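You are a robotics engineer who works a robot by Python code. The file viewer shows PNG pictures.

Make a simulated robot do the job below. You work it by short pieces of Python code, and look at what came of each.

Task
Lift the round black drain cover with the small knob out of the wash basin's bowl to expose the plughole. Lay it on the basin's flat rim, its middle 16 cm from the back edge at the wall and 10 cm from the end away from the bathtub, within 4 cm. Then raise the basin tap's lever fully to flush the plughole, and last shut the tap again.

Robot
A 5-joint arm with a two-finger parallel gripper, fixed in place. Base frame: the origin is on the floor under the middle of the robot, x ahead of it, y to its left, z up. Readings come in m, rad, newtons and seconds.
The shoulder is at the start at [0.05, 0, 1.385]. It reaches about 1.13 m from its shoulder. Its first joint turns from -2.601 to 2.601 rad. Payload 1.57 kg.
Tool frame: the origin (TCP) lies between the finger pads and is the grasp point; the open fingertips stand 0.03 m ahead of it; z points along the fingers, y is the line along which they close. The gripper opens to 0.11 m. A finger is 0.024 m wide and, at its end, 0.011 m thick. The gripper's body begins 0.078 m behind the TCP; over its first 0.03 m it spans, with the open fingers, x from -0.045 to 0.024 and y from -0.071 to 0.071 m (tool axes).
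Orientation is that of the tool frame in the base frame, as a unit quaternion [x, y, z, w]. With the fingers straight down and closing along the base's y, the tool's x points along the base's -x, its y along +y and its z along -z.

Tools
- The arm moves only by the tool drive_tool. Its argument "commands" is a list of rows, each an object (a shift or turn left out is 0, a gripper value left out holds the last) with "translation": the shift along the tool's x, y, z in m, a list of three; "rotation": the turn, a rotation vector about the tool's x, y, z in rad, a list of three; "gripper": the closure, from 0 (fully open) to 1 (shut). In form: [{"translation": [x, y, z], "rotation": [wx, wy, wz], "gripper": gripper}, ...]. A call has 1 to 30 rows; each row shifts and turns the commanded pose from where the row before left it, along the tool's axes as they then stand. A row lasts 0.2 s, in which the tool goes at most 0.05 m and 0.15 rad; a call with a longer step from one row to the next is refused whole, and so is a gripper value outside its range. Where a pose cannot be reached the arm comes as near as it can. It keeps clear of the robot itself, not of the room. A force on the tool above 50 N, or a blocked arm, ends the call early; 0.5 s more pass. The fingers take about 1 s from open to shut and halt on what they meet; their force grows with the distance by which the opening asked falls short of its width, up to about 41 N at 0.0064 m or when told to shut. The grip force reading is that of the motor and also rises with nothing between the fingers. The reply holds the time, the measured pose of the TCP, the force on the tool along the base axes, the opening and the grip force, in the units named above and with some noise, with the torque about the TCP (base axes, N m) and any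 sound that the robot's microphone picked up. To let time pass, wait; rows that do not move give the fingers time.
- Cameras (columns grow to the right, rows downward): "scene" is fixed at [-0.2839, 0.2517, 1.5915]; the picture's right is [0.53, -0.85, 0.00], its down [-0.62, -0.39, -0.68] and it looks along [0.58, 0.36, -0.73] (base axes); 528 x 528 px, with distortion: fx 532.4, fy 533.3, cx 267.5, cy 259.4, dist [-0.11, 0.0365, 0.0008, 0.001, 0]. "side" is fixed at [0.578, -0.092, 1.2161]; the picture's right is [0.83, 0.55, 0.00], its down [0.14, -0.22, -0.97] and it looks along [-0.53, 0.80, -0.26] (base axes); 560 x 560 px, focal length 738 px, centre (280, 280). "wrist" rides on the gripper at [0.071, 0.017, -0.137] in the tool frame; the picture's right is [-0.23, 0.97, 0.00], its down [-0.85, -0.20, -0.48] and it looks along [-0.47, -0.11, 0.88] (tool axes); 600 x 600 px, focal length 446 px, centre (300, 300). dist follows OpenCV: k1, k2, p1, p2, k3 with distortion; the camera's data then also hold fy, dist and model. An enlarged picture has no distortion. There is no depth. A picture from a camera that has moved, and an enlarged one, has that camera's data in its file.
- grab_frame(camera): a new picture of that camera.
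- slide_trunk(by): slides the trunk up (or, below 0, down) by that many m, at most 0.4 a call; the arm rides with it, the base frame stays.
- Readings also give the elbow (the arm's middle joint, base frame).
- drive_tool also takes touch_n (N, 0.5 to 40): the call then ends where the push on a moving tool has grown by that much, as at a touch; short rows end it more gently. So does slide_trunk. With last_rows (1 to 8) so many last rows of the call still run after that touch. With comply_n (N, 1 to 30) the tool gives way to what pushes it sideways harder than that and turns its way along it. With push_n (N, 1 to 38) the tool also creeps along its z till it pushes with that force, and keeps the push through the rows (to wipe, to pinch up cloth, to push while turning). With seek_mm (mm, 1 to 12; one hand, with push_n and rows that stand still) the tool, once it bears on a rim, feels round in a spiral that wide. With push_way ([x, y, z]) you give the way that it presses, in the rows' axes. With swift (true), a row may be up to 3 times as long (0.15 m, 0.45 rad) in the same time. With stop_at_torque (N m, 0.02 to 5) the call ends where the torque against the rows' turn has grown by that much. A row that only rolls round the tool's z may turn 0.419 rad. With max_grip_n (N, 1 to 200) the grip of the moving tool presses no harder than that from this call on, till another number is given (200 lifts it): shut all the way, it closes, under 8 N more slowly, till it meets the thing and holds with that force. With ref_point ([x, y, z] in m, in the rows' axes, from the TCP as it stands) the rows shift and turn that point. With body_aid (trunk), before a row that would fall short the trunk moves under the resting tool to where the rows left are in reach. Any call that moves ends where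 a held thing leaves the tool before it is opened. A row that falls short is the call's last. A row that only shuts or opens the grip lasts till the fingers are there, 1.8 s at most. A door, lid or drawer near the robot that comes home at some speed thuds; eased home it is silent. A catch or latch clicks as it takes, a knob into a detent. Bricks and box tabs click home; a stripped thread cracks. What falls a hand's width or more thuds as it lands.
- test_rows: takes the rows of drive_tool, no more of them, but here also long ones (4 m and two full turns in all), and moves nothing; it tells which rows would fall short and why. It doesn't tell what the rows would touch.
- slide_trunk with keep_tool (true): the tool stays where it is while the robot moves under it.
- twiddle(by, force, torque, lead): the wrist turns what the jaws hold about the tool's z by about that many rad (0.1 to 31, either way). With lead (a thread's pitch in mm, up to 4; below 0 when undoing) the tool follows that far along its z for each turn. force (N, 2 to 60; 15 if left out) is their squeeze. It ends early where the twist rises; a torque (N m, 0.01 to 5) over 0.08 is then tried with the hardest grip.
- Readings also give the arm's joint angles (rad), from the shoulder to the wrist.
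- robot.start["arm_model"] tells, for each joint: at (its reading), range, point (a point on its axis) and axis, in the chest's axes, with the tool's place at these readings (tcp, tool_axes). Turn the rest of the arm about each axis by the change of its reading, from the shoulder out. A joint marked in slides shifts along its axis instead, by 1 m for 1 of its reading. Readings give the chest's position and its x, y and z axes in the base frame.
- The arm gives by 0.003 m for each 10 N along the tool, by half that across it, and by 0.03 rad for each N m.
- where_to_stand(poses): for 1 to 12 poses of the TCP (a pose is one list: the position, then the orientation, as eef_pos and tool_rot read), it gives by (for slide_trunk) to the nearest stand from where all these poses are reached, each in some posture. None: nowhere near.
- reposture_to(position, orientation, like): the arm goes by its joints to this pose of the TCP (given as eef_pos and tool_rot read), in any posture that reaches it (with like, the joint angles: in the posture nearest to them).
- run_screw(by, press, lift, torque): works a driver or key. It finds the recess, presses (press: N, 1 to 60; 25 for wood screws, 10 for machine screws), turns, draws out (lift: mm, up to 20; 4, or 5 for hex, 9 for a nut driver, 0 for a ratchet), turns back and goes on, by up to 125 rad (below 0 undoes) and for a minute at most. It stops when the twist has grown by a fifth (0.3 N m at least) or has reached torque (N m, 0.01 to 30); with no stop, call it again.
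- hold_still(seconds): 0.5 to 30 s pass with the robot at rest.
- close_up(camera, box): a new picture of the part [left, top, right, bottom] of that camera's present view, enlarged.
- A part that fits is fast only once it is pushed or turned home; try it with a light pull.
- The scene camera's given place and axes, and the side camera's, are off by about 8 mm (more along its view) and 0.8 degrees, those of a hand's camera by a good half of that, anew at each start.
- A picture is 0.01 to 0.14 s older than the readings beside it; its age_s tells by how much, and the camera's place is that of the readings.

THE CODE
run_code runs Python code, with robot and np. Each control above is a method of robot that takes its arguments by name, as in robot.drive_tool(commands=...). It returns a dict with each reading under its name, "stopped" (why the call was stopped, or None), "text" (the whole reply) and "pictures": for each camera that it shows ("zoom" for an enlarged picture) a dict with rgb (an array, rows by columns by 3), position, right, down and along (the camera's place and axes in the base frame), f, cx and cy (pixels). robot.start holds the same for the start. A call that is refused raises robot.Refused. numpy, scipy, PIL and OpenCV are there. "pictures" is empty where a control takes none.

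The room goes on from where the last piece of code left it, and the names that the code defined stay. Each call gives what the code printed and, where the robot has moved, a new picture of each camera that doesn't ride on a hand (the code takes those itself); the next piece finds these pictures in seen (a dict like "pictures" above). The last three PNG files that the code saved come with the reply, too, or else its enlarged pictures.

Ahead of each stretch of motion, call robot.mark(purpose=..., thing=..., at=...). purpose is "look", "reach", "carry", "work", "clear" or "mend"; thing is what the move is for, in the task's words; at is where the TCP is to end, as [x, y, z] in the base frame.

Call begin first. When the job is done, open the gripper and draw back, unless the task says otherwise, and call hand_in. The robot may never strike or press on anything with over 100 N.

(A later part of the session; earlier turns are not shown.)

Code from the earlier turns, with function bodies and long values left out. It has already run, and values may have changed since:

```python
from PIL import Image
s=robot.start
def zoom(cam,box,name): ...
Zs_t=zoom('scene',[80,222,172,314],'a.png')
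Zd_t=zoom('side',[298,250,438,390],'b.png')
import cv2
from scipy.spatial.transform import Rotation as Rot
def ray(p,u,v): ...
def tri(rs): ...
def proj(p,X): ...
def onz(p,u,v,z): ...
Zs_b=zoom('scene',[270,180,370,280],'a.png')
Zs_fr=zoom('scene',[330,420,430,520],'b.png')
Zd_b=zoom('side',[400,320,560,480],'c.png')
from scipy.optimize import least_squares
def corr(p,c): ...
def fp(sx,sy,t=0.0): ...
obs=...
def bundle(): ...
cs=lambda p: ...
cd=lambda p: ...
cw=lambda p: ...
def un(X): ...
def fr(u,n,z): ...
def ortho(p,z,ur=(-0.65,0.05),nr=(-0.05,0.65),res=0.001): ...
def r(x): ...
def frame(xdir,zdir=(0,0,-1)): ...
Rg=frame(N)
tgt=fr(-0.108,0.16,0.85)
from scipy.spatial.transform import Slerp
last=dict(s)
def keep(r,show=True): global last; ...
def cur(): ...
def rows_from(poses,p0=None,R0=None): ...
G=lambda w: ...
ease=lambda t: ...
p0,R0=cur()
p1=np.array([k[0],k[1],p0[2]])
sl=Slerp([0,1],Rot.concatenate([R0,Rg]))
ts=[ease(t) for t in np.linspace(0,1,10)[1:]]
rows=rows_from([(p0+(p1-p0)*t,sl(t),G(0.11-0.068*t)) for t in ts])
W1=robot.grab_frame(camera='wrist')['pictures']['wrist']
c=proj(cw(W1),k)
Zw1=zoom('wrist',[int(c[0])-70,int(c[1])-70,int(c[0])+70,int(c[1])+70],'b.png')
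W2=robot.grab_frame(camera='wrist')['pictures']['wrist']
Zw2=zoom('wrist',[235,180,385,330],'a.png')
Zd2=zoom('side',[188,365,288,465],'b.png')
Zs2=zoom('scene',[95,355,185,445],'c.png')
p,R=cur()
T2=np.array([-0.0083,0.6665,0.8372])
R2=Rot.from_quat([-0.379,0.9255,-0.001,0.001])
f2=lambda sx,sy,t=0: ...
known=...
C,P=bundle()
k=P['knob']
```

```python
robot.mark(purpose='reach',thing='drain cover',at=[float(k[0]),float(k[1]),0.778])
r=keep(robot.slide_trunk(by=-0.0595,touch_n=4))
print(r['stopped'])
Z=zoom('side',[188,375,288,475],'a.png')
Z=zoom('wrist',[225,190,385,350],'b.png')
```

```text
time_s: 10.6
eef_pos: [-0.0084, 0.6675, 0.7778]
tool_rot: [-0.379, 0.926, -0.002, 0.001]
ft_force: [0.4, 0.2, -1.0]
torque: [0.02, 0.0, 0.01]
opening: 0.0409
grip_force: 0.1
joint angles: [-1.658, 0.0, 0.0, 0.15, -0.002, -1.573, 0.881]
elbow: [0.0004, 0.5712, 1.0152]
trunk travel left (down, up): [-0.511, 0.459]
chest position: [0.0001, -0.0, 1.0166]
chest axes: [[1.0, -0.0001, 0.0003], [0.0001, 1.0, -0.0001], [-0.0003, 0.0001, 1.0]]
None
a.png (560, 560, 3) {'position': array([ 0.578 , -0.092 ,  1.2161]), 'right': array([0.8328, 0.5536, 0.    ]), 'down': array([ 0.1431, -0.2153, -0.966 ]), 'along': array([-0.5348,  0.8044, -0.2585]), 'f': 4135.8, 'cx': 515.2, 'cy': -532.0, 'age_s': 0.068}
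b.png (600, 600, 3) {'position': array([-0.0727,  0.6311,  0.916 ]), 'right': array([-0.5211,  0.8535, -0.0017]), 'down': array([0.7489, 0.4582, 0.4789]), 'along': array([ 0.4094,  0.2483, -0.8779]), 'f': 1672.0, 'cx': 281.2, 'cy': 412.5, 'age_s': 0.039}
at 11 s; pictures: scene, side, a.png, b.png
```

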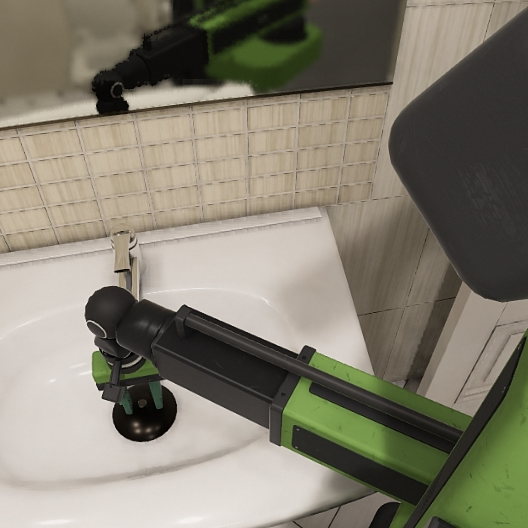

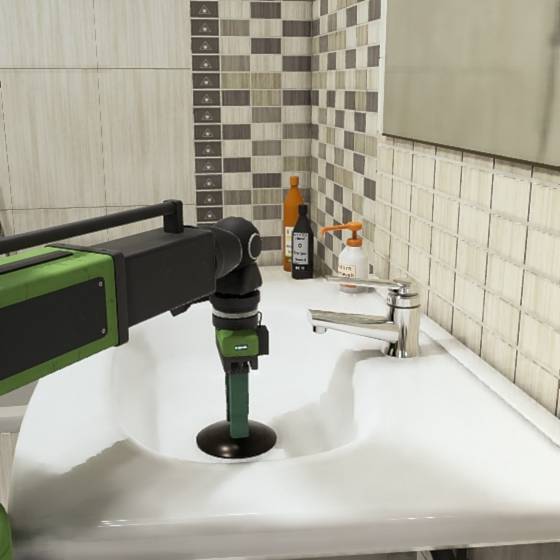

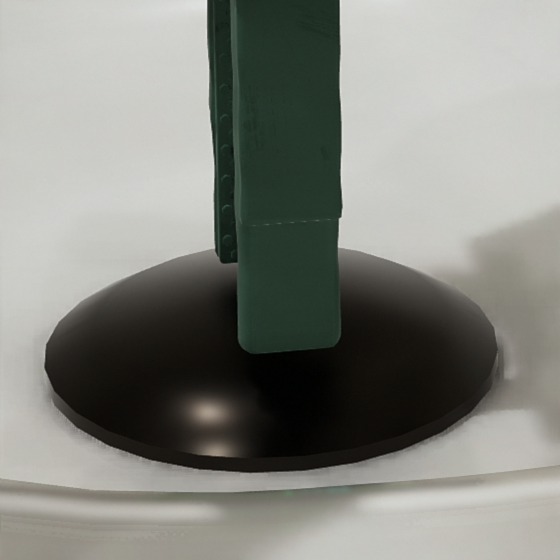

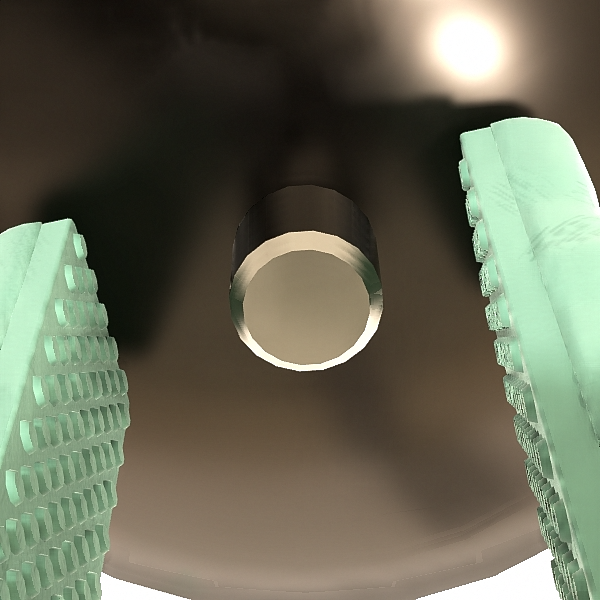

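```python
p,R=cur()
off=R.inv().apply(onz(cw(Z),306,310,0.7602+0.001)-(Z['position']-R.apply([0.071,0.017,-0.137]))); print(off)
dy=float(np.clip(off[1],0,0.0025))
r=keep(robot.drive_tool(commands=[{'translation':[0.0005,dy,0],'gripper':G(0.026)},{'gripper':1.0}],max_grip_n=30))
if 0.011<r['opening']<0.019:
    robot.mark(purpose='carry',thing='drain cover',at=[float(tgt[0]),float(tgt[1]),0.897])
    keep(robot.slide_trunk(by=0.155))
W3=robot.grab_frame(camera='wrist')['pictures']['wrist']; Image.fromarray(W3['rgb']).save('a.png')
```

```text
[0.0008 0.002  0.0179]
time_s: 11.9
eef_pos: [-0.0091, 0.6687, 0.7777]
tool_rot: [-0.379, 0.926, -0.001, 0.001]
ft_force: [0.1, -0.3, 0.4]
torque: [0.06, -0.01, 0.0]
opening: 0.0148
grip_force: 26.5
joint angles: [-1.66, 0.0, 0.0, 0.152, -0.002, -1.573, 0.881]
elbow: [-0.0036, 0.5659, 1.0176]
joints allow a turn about the tool's z of: [2.094, -3.84]
trunk travel left (down, up): [-0.511, 0.459]
chest position: [0.0002, -0.0001, 1.0166]
chest axes: [[1.0, -0.0001, 0.0002], [0.0001, 1.0, 0.0], [-0.0002, 0.0, 1.0]]
time_s: 14.2
eef_pos: [-0.0113, 0.6687, 0.9343]
tool_rot: [-0.379, 0.926, -0.001, 0.001]
ft_force: [-0.3, 0.7, -0.9]
torque: [0.03, 0.04, -0.05]
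opening: 0.0148
grip_force: 27.2
joint angles: [-1.66, 0.0, 0.0, 0.152, -0.002, -1.573, 0.883]
elbow: [-0.0017, 0.5705, 1.1684]
trunk travel left (down, up): [-0.666, 0.304]
chest position: [-0.001, 0.0019, 1.1706]
chest axes: [[1.0, -0.0001, 0.0003], [0.0001, 1.0, -0.0002], [-0.0003, 0.0002, 1.0]]
at 14 s; pictures: scene, side, a.png
```

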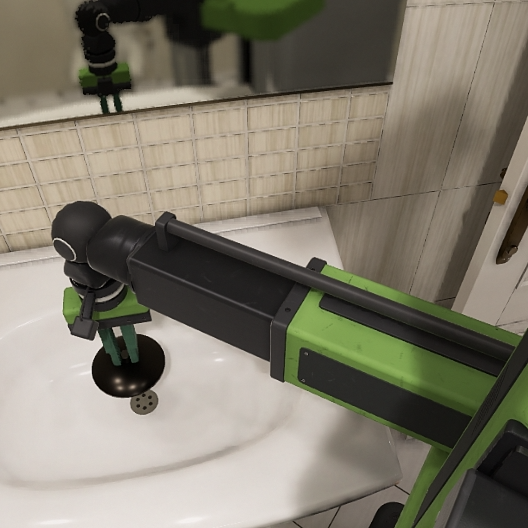

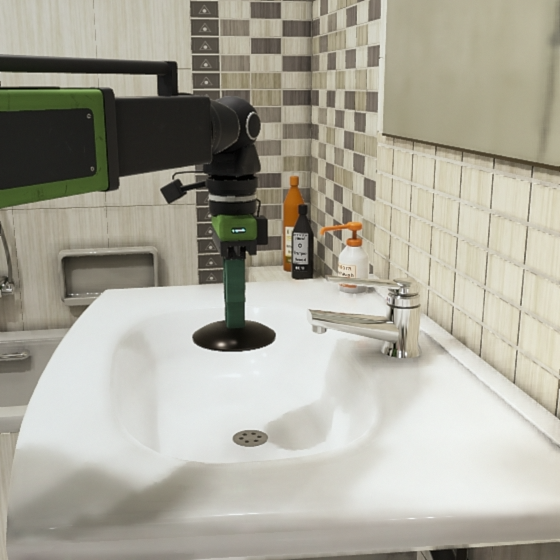

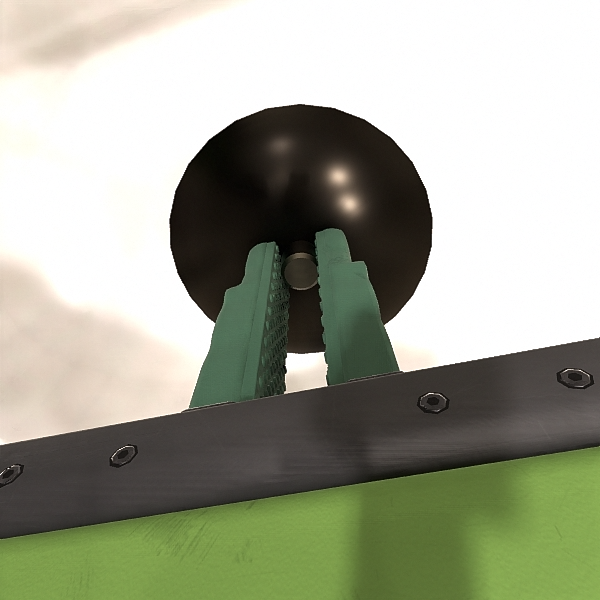

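```python
for z in (0.84,0.845,0.85):
    a=onz(cs(Zs_b),270,201,z); b=onz(cs(Zs_t),0,188,z)
    u_=(a-b)/np.linalg.norm(a-b); n_=np.array([u_[1],-u_[0],0])
    print(z,[(onz(cd(Zd_b),*uv,z)-a)@n_ for uv in ((560,452),(70,36))])
zr=0.847
a=onz(cs(Zs_b),270,201,zr); b=onz(cs(Zs_t),0,188,zr)
U=(a-b)/np.linalg.norm(a-b); N=np.array([U[1],-U[0],0])
corner=onz(cs(Zs_b),294,148,zr); front=onz(cs(Zs_fr),377,305,zr)
print(U,N,corner,un(front))
tgt=fr(-0.108,0.16,zr); print(tgt)
for n in P: print(n,un(P[n]))
p0=np.array([-0.0102,0.6685,0.9333]); R0=cur()[1]
pe=np.array([tgt[0],tgt[1],p0[2]]); pc=fr(-0.22,0.32,p0[2])
ts=[ease(t) for t in np.linspace(0,1,16)[1:]]
path=[(1-t)**2*p0+2*t*(1-t)*pc+t*t*pe for t in ts]
print('clear of spout',min(np.linalg.norm(un(q)[:2]-[-0.40,0.233]) for q in path)-0.058)
rows=rows_from([(q,R0,None) for q in path],p0,R0)
print(max(np.linalg.norm(r['translation']) for r in rows),robot.test_rows(commands=rows)['text'])
```

```text
0.84 [np.float64(-0.005840890688650533), np.float64(-0.001789395634692381)]
0.845 [np.float64(-0.0054239558707411305), np.float64(-0.0014251916061857749)]
0.85 [np.float64(-0.0050070210528315815), np.float64(-0.001060987577679268)]
[ 0.7039 -0.7103  0.    ] [-0.7103 -0.7039  0.    ] [0.5279 0.5956 0.847 ] [-0.0646  0.5847  0.847 ]
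[0.3382 0.5597 0.847 ]
knob [-0.4301  0.3318  0.7602]
levL [-0.433   0.2042  0.9651]
levR [-0.4074  0.2049  0.9646]
spout [-0.4202  0.2292  0.9103]
clear of spout 0.036813175963912
0.03644841260370141 every row is in reach
at 14 s; pictures: scene, side
```

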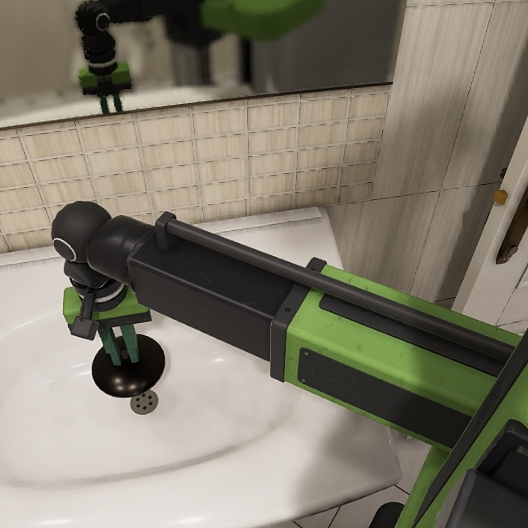

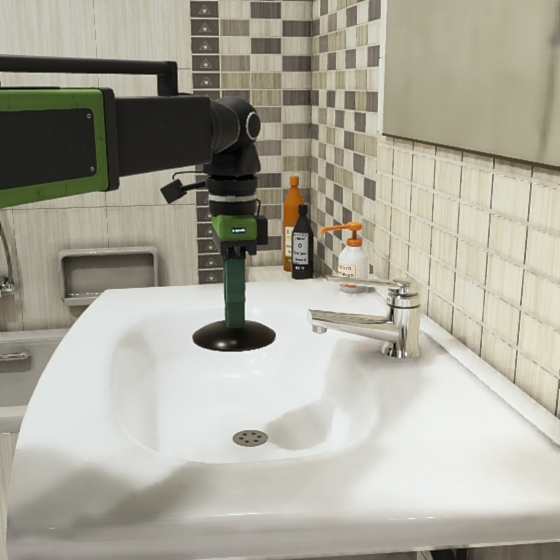

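```python
robot.mark(purpose='carry',thing='drain cover',at=[float(tgt[0]),float(tgt[1]),0.896])
keep(robot.drive_tool(commands=rows))
W4=robot.grab_frame(camera='wrist')['pictures']['wrist']
im=W4['rgb'].copy()
def line(im,p,A,B,col=(255,0,0)):
    for t in np.linspace(0,1,60):
        X=A+(B-A)*t
        if (X-p['position'])@p['along']>0.02:
            cv2.circle(im,tuple(int(round(v)) for v in proj(p,X)),1,col,-1)
line(im,cw(W4),corner,front); line(im,cw(W4),corner,fr(-0.5,0,zr))
Image.fromarray(im).save('a.png')
```

```text
time_s: 17.8
eef_pos: [0.3384, 0.5589, 0.9338]
tool_rot: [-0.379, 0.926, -0.001, 0.001]
ft_force: [0.2, -0.2, -0.6]
torque: [0.01, 0.0, -0.05]
opening: 0.0148
grip_force: 26.8
joint angles: [-1.096, 0.0, 0.0, 0.11, -0.002, -1.571, 0.319]
elbow: [0.2911, 0.4695, 1.1726]
joints allow a turn about the tool's z of: [2.618, -3.316]
trunk travel left (down, up): [-0.666, 0.304]
chest position: [0.0009, -0.0006, 1.1718]
chest axes: [[1.0, -0.0001, 0.0001], [0.0001, 1.0, -0.0001], [-0.0001, 0.0001, 1.0]]
at 18 s; pictures: scene, side, a.png
```

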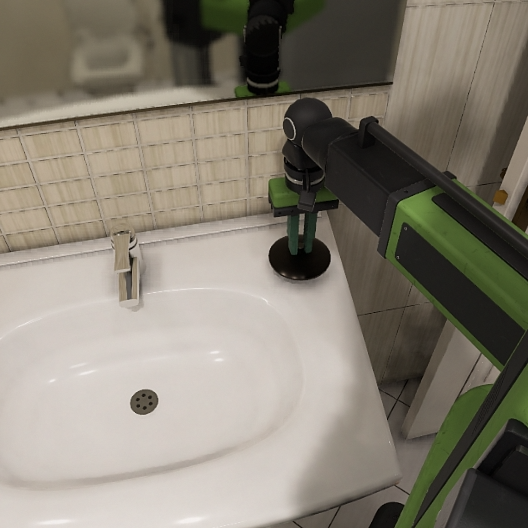

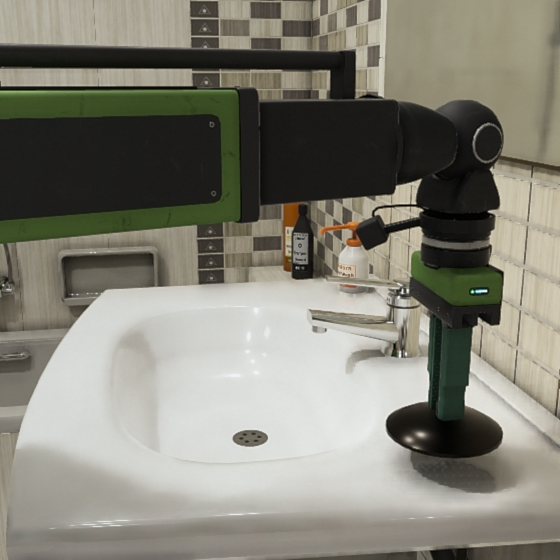

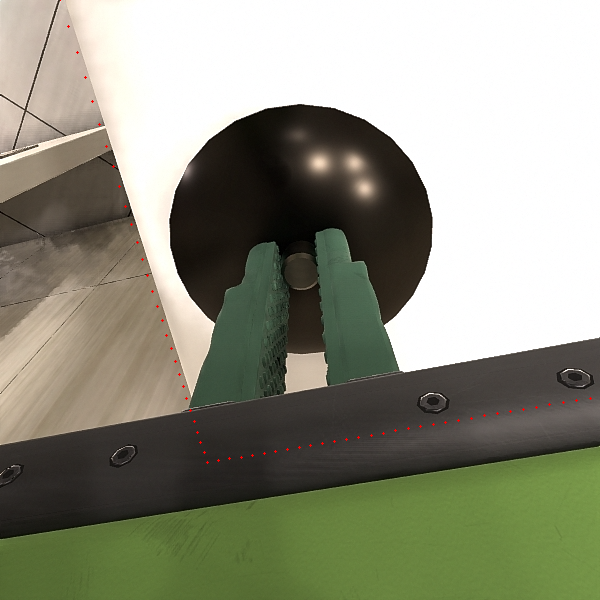

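```python
r=keep(robot.slide_trunk(by=-0.052,touch_n=3)); print(r['stopped'])
Z=zoom('side',[370,390,520,540],'a.png')
```

```text
time_s: 20.7
eef_pos: [0.3386, 0.5597, 0.8952]
tool_rot: [-0.379, 0.926, 0.0, 0.0]
ft_force: [0.2, -0.4, -1.0]
torque: [0.04, 0.0, 0.01]
opening: 0.0152
grip_force: 22.1
joint angles: [-1.096, 0.0, 0.0, 0.11, 0.0, -1.571, 0.319]
elbow: [0.291, 0.4731, 1.1367]
trunk travel left (down, up): [-0.632, 0.338]
chest position: [-0.0005, -0.0004, 1.1335]
chest axes: [[1.0, 0.0, 0.0004], [0.0, 1.0, 0.0002], [-0.0004, -0.0002, 1.0]]
stopped: the force on the tool changed by as much as was asked; the commanded pose is now the measured one
the force on the tool changed by as much as was asked; the commanded pose is now the measured one
a.png (560, 560, 3) {'position': array([ 0.578 , -0.092 ,  1.2161]), 'right': array([0.8328, 0.5536, 0.    ]), 'down': array([ 0.1431, -0.2153, -0.966 ]), 'along': array([-0.5348,  0.8044, -0.2585]), 'f': 2757.2, 'cx': -336.0, 'cy': -410.7, 'age_s': 0.092}
at 21 s; pictures: scene, side, a.png
```

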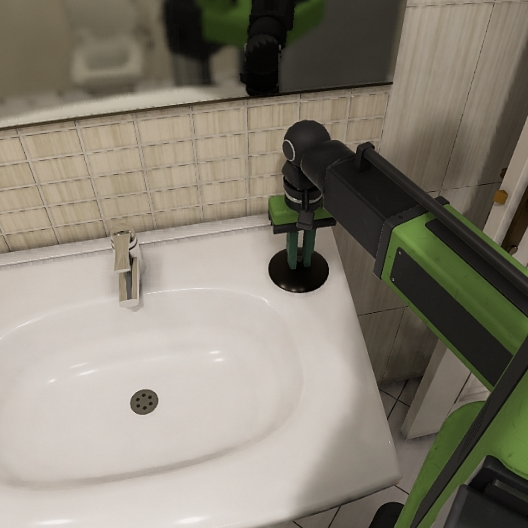

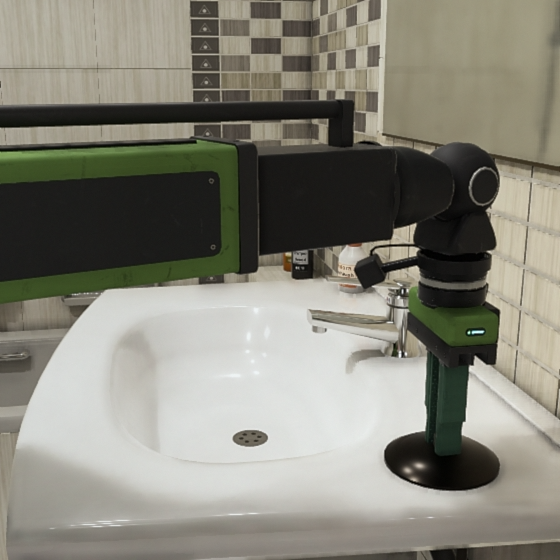

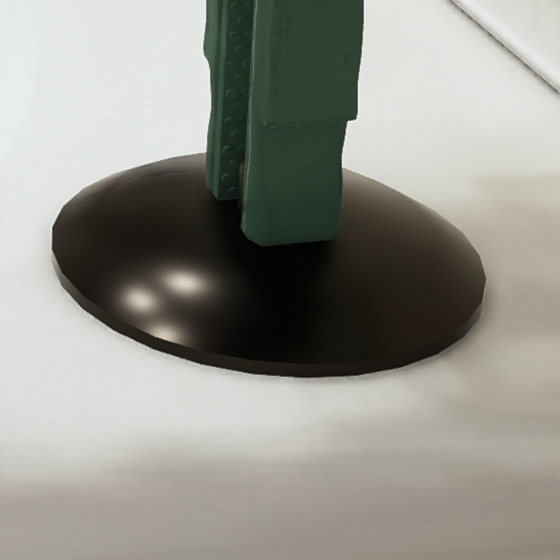

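```python
def onu(p,u,v,uu):
    o,d=ray(p,u,v); t=(uu-(o-corner)@U)/(d@U); return un(o+t*d)
c=cd(Zd_t)
for name,uv,uu in [('lever tip near',(126,122),-0.4074),('tip far',(110,102),-0.433),('tip under',(124,130),-0.413),('under mid',(220,138),-0.414),('under 2',(300,148),-0.414),('under root',(400,156),-0.412),
  ('top mid',(220,111),-0.427),('top 2',(350,118),-0.427),('dome top',(425,116),-0.42),('cap back',(490,160),-0.42),('cap front',(360,157),-0.42),('gap',(425,184),-0.398),('gap2',(423,233),-0.398),
  ('spout top tip',(40,236),-0.428),('spout top mid',(200,252),-0.428),('spout top root',(350,267),-0.428),('base L',(334,402),-0.42),('base R',(494,410),-0.42)]:
    print(name,onu(c,*uv,uu))
print('dome',un(tri([ray(cs(Zs_t),245,50),ray(cd(Zd_t),425,118)])[0]))
for z in (0.94,0.945,0.95): print(un(onz(cs(Zs_t),245,68,z)))
print('W1 lever',un(onz(cw(W1),312,327,0.965)),un(onz(cw(W1),342,323,0.965)), 'neck',un(onz(cs(Zs_t),242,178,0.958)), 'root',un(onz(cs(Zs_t),240,76,0.954)))
```

```text
lever tip near [-0.4074  0.2046  0.9649]
tip far [-0.433   0.2038  0.9654]
tip under [-0.413   0.2038  0.9606]
under mid [-0.414   0.1694  0.9558]
under 2 [-0.414   0.1405  0.9508]
under root [-0.412   0.1047  0.9467]
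top mid [-0.427   0.1658  0.9619]
top 2 [-0.427   0.1183  0.9571]
dome top [-0.42    0.0932  0.9585]
cap back [-0.42    0.0682  0.9412]
cap front [-0.42    0.1164  0.9447]
gap [-0.398   0.1003  0.9403]
gap2 [-0.398   0.1002  0.9226]
spout top tip [-0.428   0.2293  0.9196]
spout top mid [-0.428   0.1713  0.9105]
spout top root [-0.428   0.1157  0.9017]
base L [-0.42    0.1224  0.8539]
base R [-0.42    0.0616  0.8467]
dome [-0.4168  0.0958  0.9571]
[-0.4195  0.0882  0.94  ]
[-0.4188  0.0937  0.945 ]
[-0.418   0.0993  0.95  ]
W1 lever [-0.408   0.2051  0.965 ] [-0.4334  0.2032  0.965 ] neck [-0.4196  0.1566  0.958 ] root [-0.4191  0.107   0.954 ]
at 21 s; pictures: none, as the robot has not moved
```

```python
M=s['arm_model']
def fk(q):
    T=np.eye(4)
    for i in range(7):
        ax=np.array(M['axis'][i]); d=q[i]-M['at'][i]; A=np.eye(4)
        if np.linalg.norm(ax)<0.5: continue
        if M['slides'][i]: A[:3,3]=ax*d
        else:
            Rm=Rot.from_rotvec(ax/np.linalg.norm(ax)*d).as_matrix(); pt=np.array(M['point'][i]); A[:3,:3]=Rm; A[:3,3]=pt-Rm@pt
        T=T@A
    return T[:3,:3]@M['tcp']+T[:3,3],Rot.from_matrix(T[:3,:3]@np.array(M['tool_axes']).T)
idx=[0,3,4,5,6]
def ik(p,R,q0,zc):
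    def f(x):
        q=np.array(q0,float);q[idx]=x;pp,RR=fk(q)
        return np.r_[pp+[0,0,zc]-p,0.3*(RR.inv()*R).as_rotvec()]
    so=least_squares(f,np.array(q0)[idx]);q=np.array(q0,float);q[idx]=so.x
    return q,np.linalg.norm(so.fun)
Zv=np.array([0,0,1.0]); LW=0.238; uL=-0.420
def Rtap(al,sg): return frame(sg*U,-N*np.cos(al)-Zv*np.sin(al))
def tcp_from_L(n,z,al,w):   # L: inner edge of the lower fingertip
    zt=-N*np.cos(al)-Zv*np.sin(al); up=-N*np.sin(al)+Zv*np.cos(al)
    return fr(uL,n,z)-0.03*zt+w/2*up
wop=0.032; al_in=np.radians(20)
Tin=tcp_from_L(0.178,0.943,al_in,wop); zw=Tin[2]+LW*np.sin(al_in); print(un(Tin),zw)
from scipy.optimize import brentq
def poseL(n,z,zw,w=wop):
    al=brentq(lambda a:tcp_from_L(n,z,a,w)[2]+LW*np.sin(a)-zw,-0.6,0.9)
    return tcp_from_L(n,z,al,w),al
Tpre,alpre=poseL(0.238,0.952,zw); print(un(Tpre),np.degrees(alpre))
p0,R0=cur(); p0=p0+[0,0,0.03]; zc=last['chest position'][2]+0.03
for sg in (1,-1):
    R1=Rtap(alpre,sg); w0=p0-LW*R0.apply([0,0,1]); w1=Tpre-LW*R1.apply([0,0,1]); w1[2]=w0[2]
    sl=Slerp([0,1],Rot.concatenate([R0,R1])); q=last['joint angles']; print(sg,(R0.inv()*R1).magnitude())
    for t in np.linspace(0,1,9):
        R=sl(t);p=w0+(w1-w0)*t+LW*R.apply([0,0,1]); q,e=ik(p,R,q,zc)
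        print(round(t,2),q[idx],round(e,4),'tip',un(p+R.apply([0,0,0.03])),'cam',un(p+R.apply([0.071,0.017,-0.137])))
```

```text
[-0.42    0.2007  0.9683] 1.0496964803438538
[-0.42    0.2616  0.9765] 17.922771741148196
1 1.926972501041904
0.0 [-1.0953  0.1097 -0.0002 -1.5707  0.3183] 0.0004 tip [-0.1077  0.1597  0.8952] cam [-0.125   0.2307  1.0622]
0.12 [-1.1777  0.0848 -0.1539 -1.4929  0.2382] 0.0005 tip [-0.117   0.1657  0.8992] cam [-0.1401  0.2597  1.0536]
0.25 [-1.2665  0.0644 -0.3089 -1.4185  0.1737] 0.0005 tip [-0.1335  0.1682  0.9109] cam [-0.1569  0.2841  1.0496]
0.38 [-1.3609  0.0489 -0.466  -1.3511  0.1207] 0.0005 tip [-0.1585  0.1695  0.9296] cam [-0.1766  0.3048  1.0504]
0.5 [-1.4598  0.0387 -0.6247 -1.2926  0.0736] 0.0004 tip [-0.1927  0.1719  0.9543] cam [-0.2004  0.3229  1.056 ]
0.62 [-1.5613  0.0341 -0.7828 -1.2423  0.0265] 0.0004 tip [-0.2366  0.1775  0.9835] cam [-0.229   0.3399  1.066 ]
0.75 [-1.6635  0.0353 -0.9369 -1.1976 -0.0261] 0.0004 tip [-0.2897  0.1885  1.0155] cam [-0.2632  0.357   1.0799]
0.88 [-1.7642  0.0422 -1.0833 -1.1539 -0.0886] 0.0004 tip [-0.3512  0.2066  1.0486] cam [-0.3032  0.3757  1.0969]
1.0 [-1.8615  0.0547 -1.2185 -1.1063 -0.1633] 0.0004 tip [-0.42    0.2331  1.0807] cam [-0.349   0.3972  1.1159]
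-1 1.9215143845164986
0.0 [-1.0953  0.1097 -0.0002 -1.5707  0.3183] 0.0004 tip [-0.1077  0.1597  0.8952] cam [-0.125   0.2307  1.0622]
0.12 [-1.1778  0.0849  0.0515 -1.4066  0.5642] 0.0005 tip [-0.1763  0.1657  0.8992] cam [-0.1871  0.2542  1.0581]
0.25 [-1.2667  0.0644  0.0456 -1.2309  0.8196] 0.0005 tip [-0.2378  0.1681  0.9108] cam [-0.2461  0.274   1.059 ]
0.38 [-1.3612  0.0489 -0.0301 -1.0604  1.105 ] 0.0005 tip [-0.2908  0.1694  0.9295] cam [-0.3009  0.2911  1.0648]
0.5 [-1.46    0.0388 -0.1911 -0.9187  1.4438] 0.0004 tip [-0.3346  0.1718  0.9542] cam [-0.3506  0.307   1.0753]
0.62 [-1.5615  0.0342 -0.4411 -0.8369  1.8461] 0.0004 tip [-0.3689  0.1775  0.9834] cam [-0.3946  0.3232  1.0898]
0.75 [-1.6636  0.0354 -0.7393 -0.8435  2.2767] 0.0004 tip [-0.3939  0.1885  1.0154] cam [-0.4325  0.341   1.1075]
0.88 [-1.7643  0.0423 -1.0119 -0.9412  2.6662] 0.0004 tip [-0.4105  0.2066  1.0485] cam [-0.4645  0.3618  1.1274]
1.0 [-1.8615  0.0547 -1.2185 -1.1064  2.9783] 0.0004 tip [-0.42    0.2331  1.0807] cam [-0.491   0.3867  1.1483]
at 21 s; pictures: none, as the robot has not moved
```

```python
p0,R0=cur()
robot.mark(purpose='clear',thing='drain cover',at=[float(p0[0]),float(p0[1]),float(p0[2]+0.03)])
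keep(robot.drive_tool(commands=[{'gripper':G(wop+0.001)}]),False)
r=keep(robot.slide_trunk(by=0.03))
assert r['opening']>0.028 and r['stopped'] is None
W5=robot.grab_frame(camera='wrist')['pictures']['wrist']; Image.fromarray(W5['rgb']).save('a.png')
p0,R0=cur()
R1=Rtap(alpre,1); w0=p0-LW*R0.apply([0,0,1]); w1=Tpre-LW*R1.apply([0,0,1]); w1[2]=w0[2]
sl=Slerp([0,1],Rot.concatenate([R0,R1]))
ts=[ease(t) for t in np.linspace(0,1,22)[1:]]
rows=rows_from([(w0+(w1-w0)*t+LW*sl(t).apply([0,0,1]),sl(t),None) for t in ts])
tt=robot.test_rows(commands=rows)['text']; print(tt)
assert tt.startswith('every')
robot.mark(purpose='reach',thing="basin tap's lever",at=[float(v) for v in Tin])
r=keep(robot.drive_tool(commands=rows)); print(un(cur()[0]))
assert r['stopped'] is None and abs(un(cur()[0])[1]-un(Tpre)[1])<0.006
r=keep(robot.slide_trunk(by=float(Tpre[2]-r['eef_pos'][2]))); print(un(cur()[0]))
W6=robot.grab_frame(camera='wrist')['pictures']['wrist']; Image.fromarray(W6['rgb']).save('b.png')
Z=zoom('side',[260,210,440,390],'c.png')
```

```text
time_s: 22.5
eef_pos: [0.3364, 0.5602, 0.9282]
tool_rot: [-0.379, 0.926, 0.0, 0.001]
ft_force: [0.8, -0.6, 0.4]
torque: [0.02, 0.0, -0.04]
opening: 0.0331
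grip_force: 0.0
joint angles: [-1.096, 0.0, 0.0, 0.108, 0.0, -1.569, 0.319]
elbow: [0.2926, 0.4698, 1.168]
trunk travel left (down, up): [-0.662, 0.308]
chest position: [0.001, -0.0005, 1.1678]
chest axes: [[1.0, 0.0, 0.0002], [0.0, 1.0, 0.0], [-0.0002, 0.0, 1.0]]
would fall short: row 15, 16, 17, 18, 19, 20, 21 (row 15: the arm would meet the robot's body; short by 0.02 m and 0.07 rad; no clear posture reaches the last pose from here; with body_aid the robot looks for a place from which the rows are in reach)
Traceback (most recent call last):
  File "code20", line 14, in <module>
    assert tt.startswith('every')
           ~~~~~~~~~~~~~^^^^^^^^^
AssertionError
at 23 s; pictures: scene, side, a.png
```

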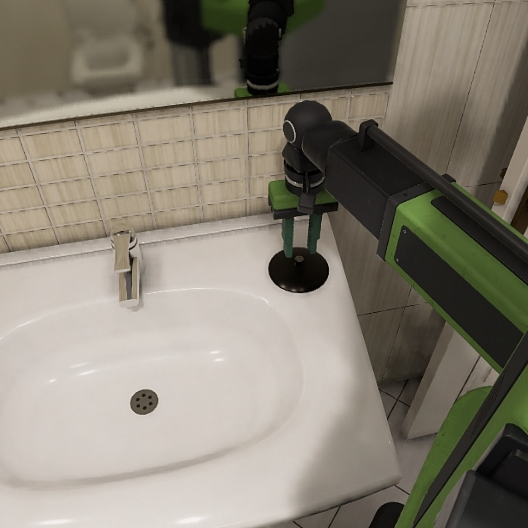

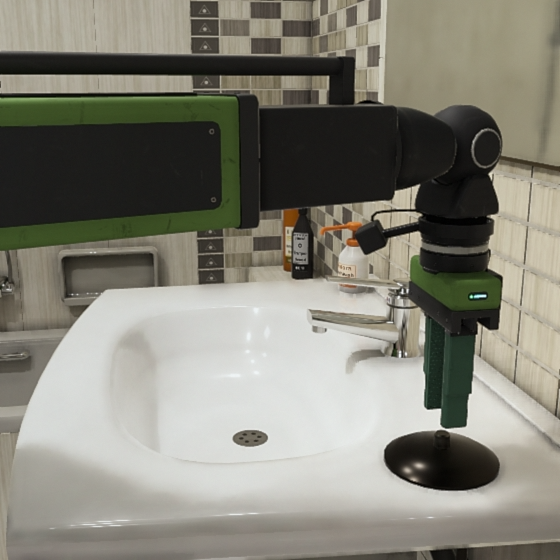

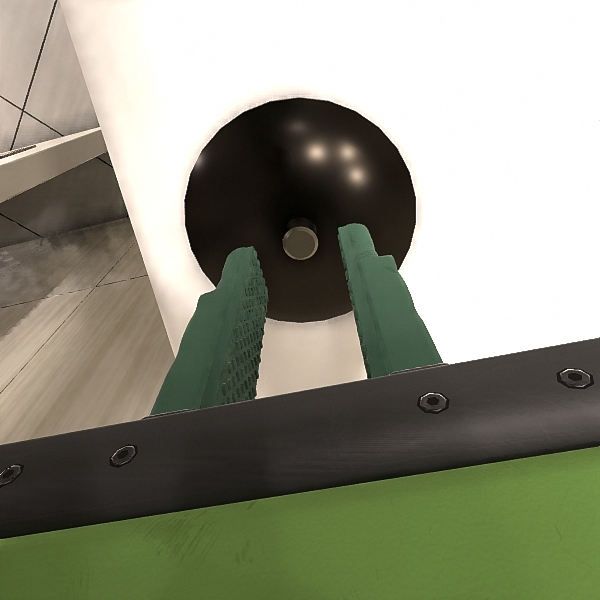

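```python
qc=np.array(last['joint angles']); pq,Rq=fk(qc)
def test_q(*qs,n=8):
    poses=[];qa=qc.copy()
    for x in qs:
        qb=qc.copy();qb[idx]=x
        for t in np.linspace(0,1,n+1)[1:]:
            p,R=fk(qa+(qb-qa)*t);poses.append((p,R,None))
        qa=qb
    return robot.test_rows(commands=rows_from(poses,pq,Rq))['text'][:170]
for x in ([-1.86,0.15,0,-1.57,0.32],[-1.86,0.055,0,-1.57,0.32],[-1.5,0.03,0,-1.57,0.32],[-1.5,0.15,-1.22,-1.1,-0.16],[-1.5,0.055,-1.22,-1.1,-0.16],[-1.86,0.055,-1.22,-1.1,2.9],[-1.86,0.3,0,-1.57,0.32]):
    print(x,test_q(x,n=20))
```

```text
[-1.86, 0.15, 0, -1.57, 0.32] would fall short: row 16, 17, 18, 19, 20 (row 16: the arm would meet the robot's body; short by 0.022 m and 0.035 rad; no clear posture reaches the last pose from here; w
[-1.86, 0.055, 0, -1.57, 0.32] would fall short: row 16, 17, 18, 19, 20 (row 16: the arm would meet the robot's body; short by 0.021 m and 0.035 rad; no clear posture reaches the last pose from here; w
[-1.5, 0.03, 0, -1.57, 0.32] every row is in reach
[-1.5, 0.15, -1.22, -1.1, -0.16] every row is in reach
[-1.5, 0.055, -1.22, -1.1, -0.16] every row is in reach
[-1.86, 0.055, -1.22, -1.1, 2.9] would fall short: row 16, 17, 18, 19, 20 (row 16: the arm would meet the robot's body; short by 0.021 m and 0.087 rad; no clear posture reaches the last pose from here; w
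[-1.86, 0.3, 0, -1.57, 0.32] would fall short: row 16, 17, 18, 19, 20 (row 16: the arm would meet the robot's body; short by 0.027 m and 0.035 rad; no clear posture reaches the last pose from here; w
at 23 s; pictures: scene, side
```

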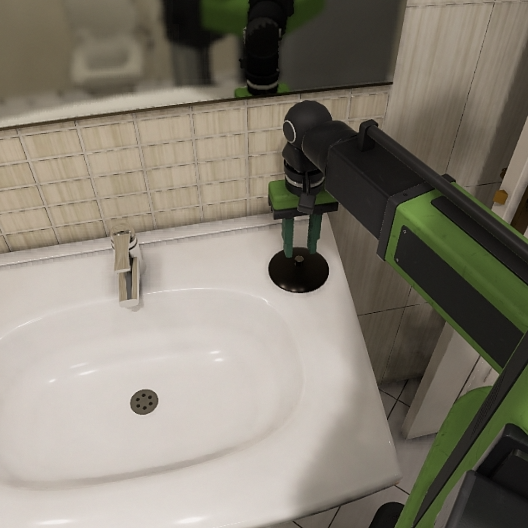

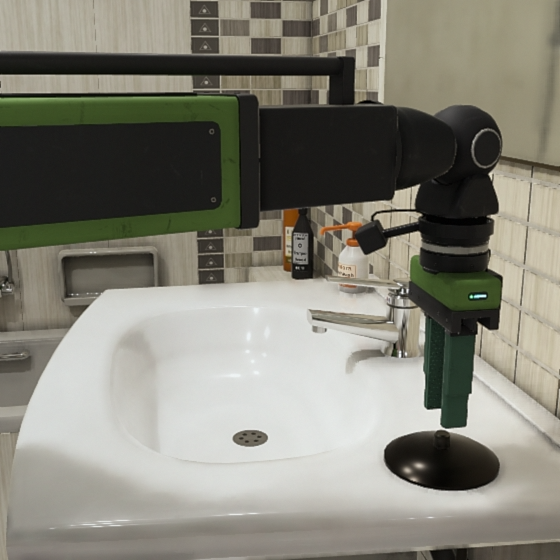

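```python
piv=np.array([0.093,0.940]); g0=np.array([0.187,0.962]); ph0=np.radians(8.5); LG=LW+0.01; zw=1.016
def side_pose(th,du=0.0,dz=0.0,zw_=None,piv_=None):
    zw_=zw if zw_ is None else zw_; pv=piv if piv_ is None else piv_
    c,s_=np.cos(th),np.sin(th); d=g0-pv
    n,z=pv+[c*d[0]-s_*d[1],s_*d[0]+c*d[1]]; z+=dz
    al=np.arcsin((zw_-z)/LG)
    zt=-U*np.cos(al)-Zv*np.sin(al)
    R=frame(N*np.cos(ph0+th)+Zv*np.sin(ph0+th),zt)
    return fr(uL+du,n,z)-0.01*zt,R
Tpre,R1=side_pose(0,du=0.058,dz=0.005)
p0,R0=cur(); p0=np.array([0.3375,0.5595,0.9275])
w0=p0-LW*R0.apply([0,0,1]); w1=Tpre-LW*R1.apply([0,0,1]); drop=w1[2]-w0[2]; w1[2]=w0[2]
print(un(w0),un(w1),drop)
sl=Slerp([0,1],Rot.concatenate([R0,R1]))
ts=[ease(t) for t in np.linspace(0,1,16)[1:]]
poses=[(w0+(w1-w0)*t+LW*sl(t).apply([0,0,1]),sl(t),None) for t in ts]
for p,R,_ in poses[:6]: print([un(p+R.apply([0,sy*0.028,0.03])) for sy in (-1,1)])
rows=rows_from(poses,p0,R0); print(max(np.linalg.norm(r['rotation']) for r in rows))
extra=[(p-[0,0,drop],R,None) for p,R in [side_pose(np.radians(t)) for t in (0,10,20,30,40,50)]]
print(robot.test_rows(commands=rows_from(poses+extra,p0,R0))['text'])
print('cover',un(onz(cw(W5),300,243,0.878)))
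```

```text
[-0.1086  0.1611  1.1655] [-0.1189  0.187   1.1655] -0.14949952453157378
[array([-0.0852,  0.1614,  0.8971]), array([-0.1412,  0.1611,  0.898 ])]
[array([-0.0987,  0.1634,  0.8962]), array([-0.1546,  0.1628,  0.8999])]
[array([-0.1198,  0.1663,  0.8962]), array([-0.1752,  0.1653,  0.9041])]
[array([-0.1468,  0.1698,  0.8985]), array([-0.2012,  0.1684,  0.9118])]
[array([-0.1781,  0.1737,  0.9045]), array([-0.2306,  0.1715,  0.9239])]
[array([-0.2117,  0.1775,  0.9152]), array([-0.2612,  0.1746,  0.9411])]
0.13768608282250064
every row is in reach
cover [-0.1086  0.1616  0.878 ]
at 23 s; pictures: scene, side
```

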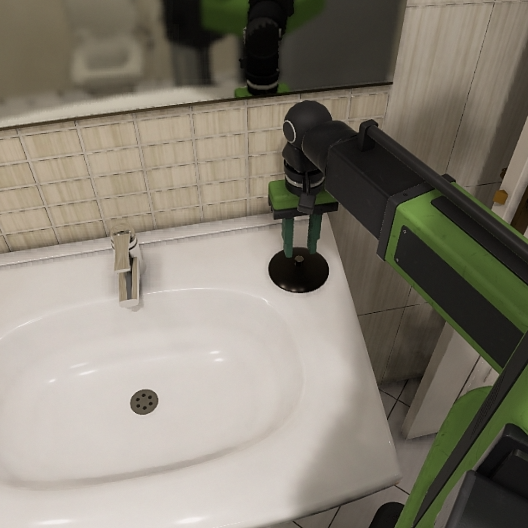

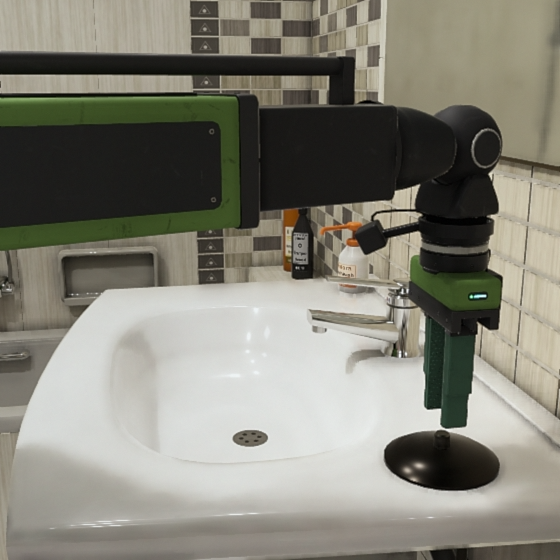

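```python
robot.mark(purpose='reach',thing="basin tap's lever",at=[float(v) for v in side_pose(0)[0]])
r=keep(robot.drive_tool(commands=rows)); print(un(cur()[0]),un(Tpre))
assert r['stopped'] is None and np.linalg.norm((cur()[0]-Tpre)[:2])<0.007
r=keep(robot.slide_trunk(by=float(drop))); print(un(cur()[0]))
W6=robot.grab_frame(camera='wrist')['pictures']['wrist']; Image.fromarray(W6['rgb']).save('a.png')
Zw6=zoom('wrist',[200,170,440,410],'b.png')
Zs6=zoom('scene',[85,200,215,330],'c.png')
for n in ('levL','levR','spout'): print(n,proj(cw(Zw6),P[n]),proj(cs(Zs6),P[n]))
```

```text
time_s: 26.0
eef_pos: [0.1471, 0.7138, 1.1196]
tool_rot: [-0.241, 0.737, 0.564, -0.283]
ft_force: [0.4, -0.3, 0.0]
torque: [-0.01, -0.02, 0.02]
opening: 0.0331
grip_force: 0.3
joint angles: [-1.126, 0.0, 0.0, 0.087, 1.353, -1.234, 0.222]
elbow: [0.2687, 0.4559, 1.1691]
joints allow a turn about the tool's z of: [2.793, -3.142]
trunk travel left (down, up): [-0.662, 0.308]
chest position: [0.0004, 0.0004, 1.168]
chest axes: [[1.0, 0.0, 0.0002], [0.0, 1.0, -0.0001], [-0.0002, 0.0001, 1.0]]
[-0.352   0.1873  1.1196] [-0.3522  0.187   0.969 ]
time_s: 28.1
eef_pos: [0.147, 0.7149, 0.97]
tool_rot: [-0.242, 0.737, 0.564, -0.283]
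ft_force: [-0.8, 1.2, 0.5]
torque: [0.0, 0.0, 0.04]
opening: 0.0331
grip_force: 0.1
joint angles: [-1.127, 0.0, 0.0, 0.087, 1.356, -1.232, 0.222]
elbow: [0.2684, 0.4573, 1.0181]
trunk travel left (down, up): [-0.513, 0.457]
chest position: [-0.0005, 0.001, 1.0189]
chest axes: [[1.0, 0.0, 0.0002], [0.0, 1.0, -0.0001], [-0.0002, 0.0001, 1.0]]
[-0.3528  0.1866  0.97  ]
b.png (600, 600, 3) {'position': array([0.1879, 0.5757, 1.0252]), 'right': array([0.1313, 0.3926, 0.9102]), 'down': array([ 0.9555,  0.1946, -0.2218]), 'along': array([-0.2643,  0.8989, -0.3495]), 'f': 1114.7, 'cx': 250.0, 'cy': 325.0, 'age_s': 0.037}
c.png (528, 528, 3) {'position': array([-0.2839,  0.2517,  1.5915]), 'right': array([ 0.5279, -0.8493,  0.    ]), 'down': array([-0.6197, -0.3852, -0.6838]), 'along': array([ 0.5808,  0.361 , -0.7296]), 'f': 2116.1, 'cx': 736.8, 'cy': 241.6, 'age_s': 0.121}
levL [274.5878  40.1105] [119.4224 290.0769]
levR [245.7027  84.0102] [183.9996 282.1678]
spout [-44.956   29.9252] [179.1153 417.1454]
at 28 s; pictures: scene, side, a.png, b.png, c.png
```

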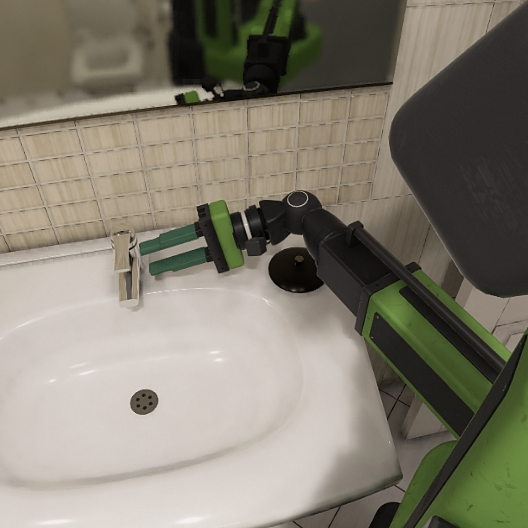

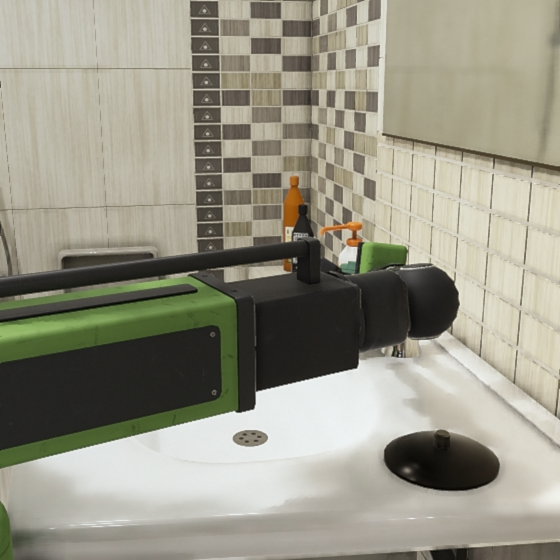

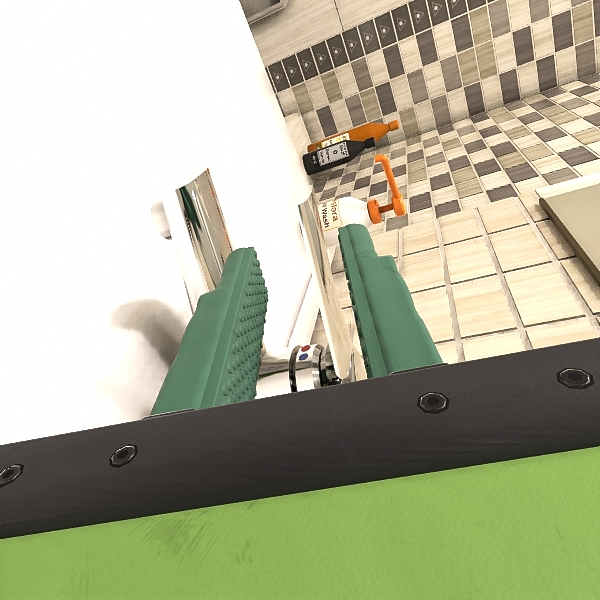

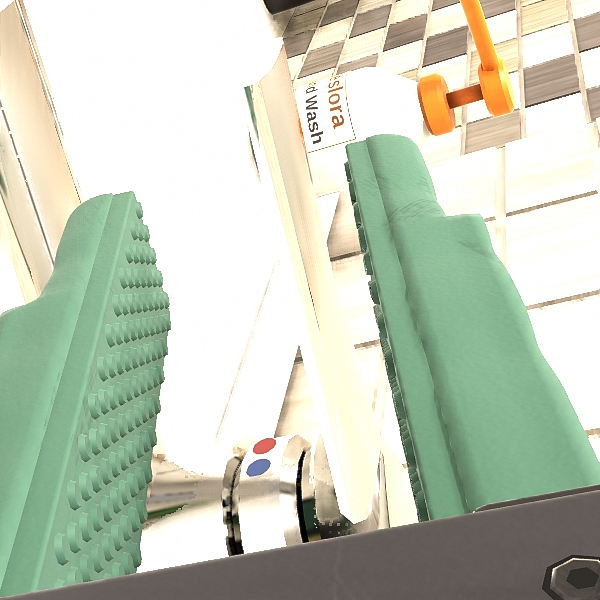

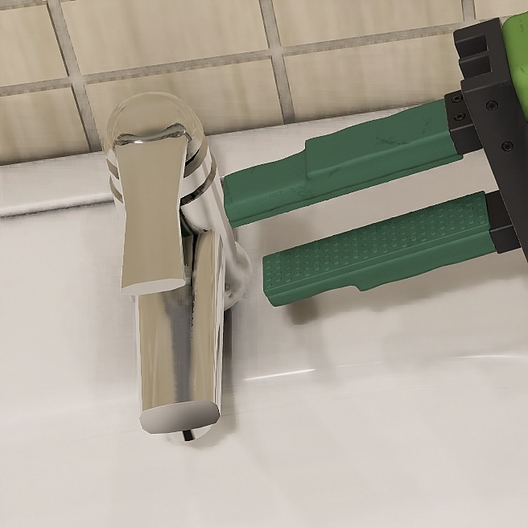

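```python
ts=[ease(t) for t in np.linspace(0,1,7)[1:]]
ws=[None,None,None,None,G(0.026),G(0.019)]
poses=[(*side_pose(0,du=0.058*(1-t),dz=0.005*(1-t)),w) for t,w in zip(ts,ws)]
rows=rows_from(poses,Tpre,R1)
r=keep(robot.drive_tool(commands=rows)); print(un(cur()[0]),un(side_pose(0)[0]))
W7=robot.grab_frame(camera='wrist')['pictures']['wrist']; Image.fromarray(W7['rgb']).save('a.png')
Zs7=zoom('scene',[75,200,205,330],'c.png')
```

```text
time_s: 29.7
eef_pos: [0.1052, 0.7561, 0.9646]
tool_rot: [-0.244, 0.743, 0.557, -0.281]
ft_force: [0.6, 0.4, 1.5]
torque: [0.01, -0.01, 0.01]
opening: 0.0186
grip_force: 0.0
joint angles: [-1.216, 0.0, 0.0, 0.11, 1.325, -1.148, 0.253]
elbow: [0.2347, 0.4962, 1.0206]
joints allow a turn about the tool's z of: [2.618, -3.142]
trunk travel left (down, up): [-0.513, 0.457]
chest position: [-0.0005, 0.001, 1.0193]
chest axes: [[1.0, 0.0, 0.0002], [0.0, 1.0, -0.0001], [-0.0002, 0.0001, 1.0]]
[-0.4115  0.1873  0.9646] [-0.4102  0.187   0.9642]
c.png (528, 528, 3) {'position': array([-0.2839,  0.2517,  1.5915]), 'right': array([ 0.5279, -0.8493,  0.    ]), 'down': array([-0.6197, -0.3852, -0.6838]), 'along': array([ 0.5808,  0.361 , -0.7296]), 'f': 2109.3, 'cx': 775.8, 'cy': 241.6, 'age_s': 0.081}
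at 30 s; pictures: scene, side, a.png, c.png
```

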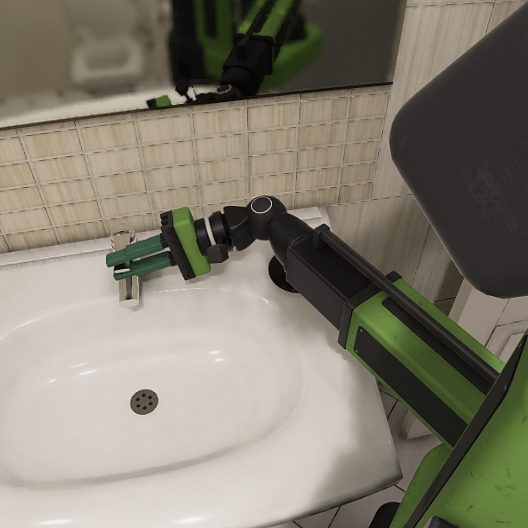

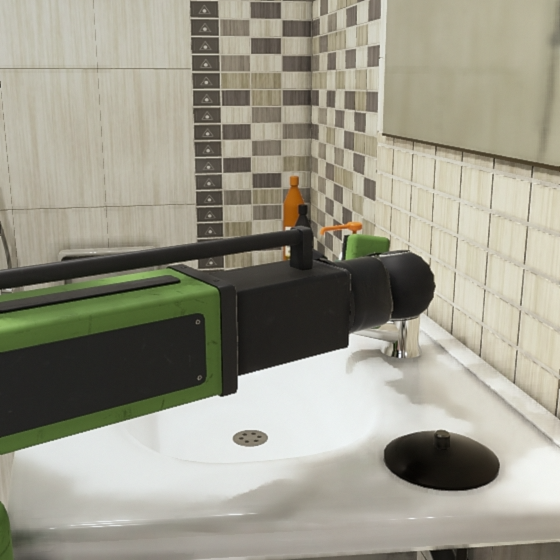

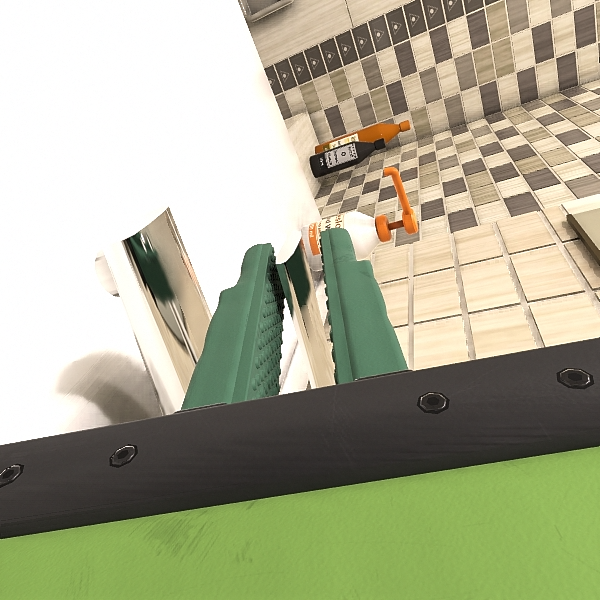

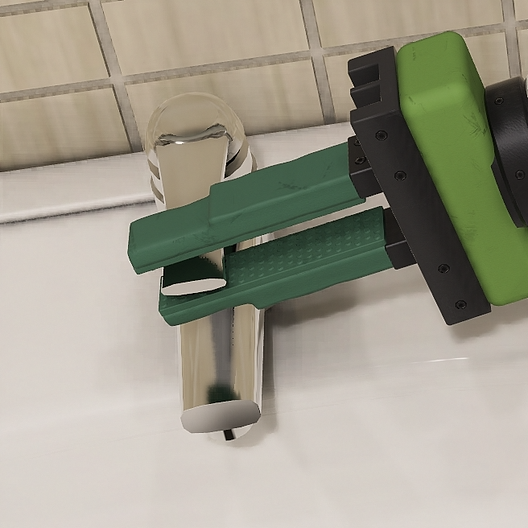

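```python
poses=[(*side_pose(np.radians(t)),None) for t in np.arange(2,51,2)]
rows=rows_from(poses,*side_pose(0))
robot.mark(purpose='work',thing="basin tap's lever",at=[float(v) for v in side_pose(np.radians(30))[0]])
r=keep(robot.drive_tool(commands=rows,touch_n=9))
def theta_now():
    p,R=cur(); g=un(p+R.apply([0,0,0.01])); d=g[1:]-piv; d0=g0-piv
    return np.arctan2(d[1],d[0])-np.arctan2(d0[1],d0[0]),g
print(np.degrees(theta_now()[0]),theta_now()[1])
W8=robot.grab_frame(camera='wrist')['pictures']['wrist']; Image.fromarray(W8['rgb']).save('a.png')
Zs8=zoom('scene',[65,185,205,325],'c.png')
```

```text
time_s: 34.1
eef_pos: [0.1251, 0.7747, 1.0125]
tool_rot: [-0.015, 0.717, 0.502, -0.484]
ft_force: [-2.4, -1.1, -2.9]
torque: [0.01, 0.0, 0.02]
opening: 0.0191
grip_force: 1.7
joint angles: [-1.189, 0.0, 0.0, 0.134, 1.541, -1.169, 0.759]
elbow: [0.2569, 0.5137, 1.0172]
joints allow a turn about the tool's z of: [2.094, -3.665]
trunk travel left (down, up): [-0.513, 0.457]
chest position: [-0.0006, 0.001, 1.0194]
chest axes: [[1.0, 0.0, 0.0003], [0.0, 1.0, -0.0001], [-0.0003, 0.0001, 1.0]]
stopped in row 19: the force on the tool changed by as much as was asked; the commanded pose now lies on the row's line, as far along as the tool got
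33.922224947464464 [-0.4207  0.1601  1.0122]
c.png (528, 528, 3) {'position': array([-0.2839,  0.2517,  1.5915]), 'right': array([ 0.5279, -0.8493,  0.    ]), 'down': array([-0.6197, -0.3852, -0.6838]), 'along': array([ 0.5808,  0.361 , -0.7296]), 'f': 1954.6, 'cx': 757.9, 'cy': 280.7, 'age_s': 0.105}
at 35 s; pictures: scene, side, a.png, c.png
```

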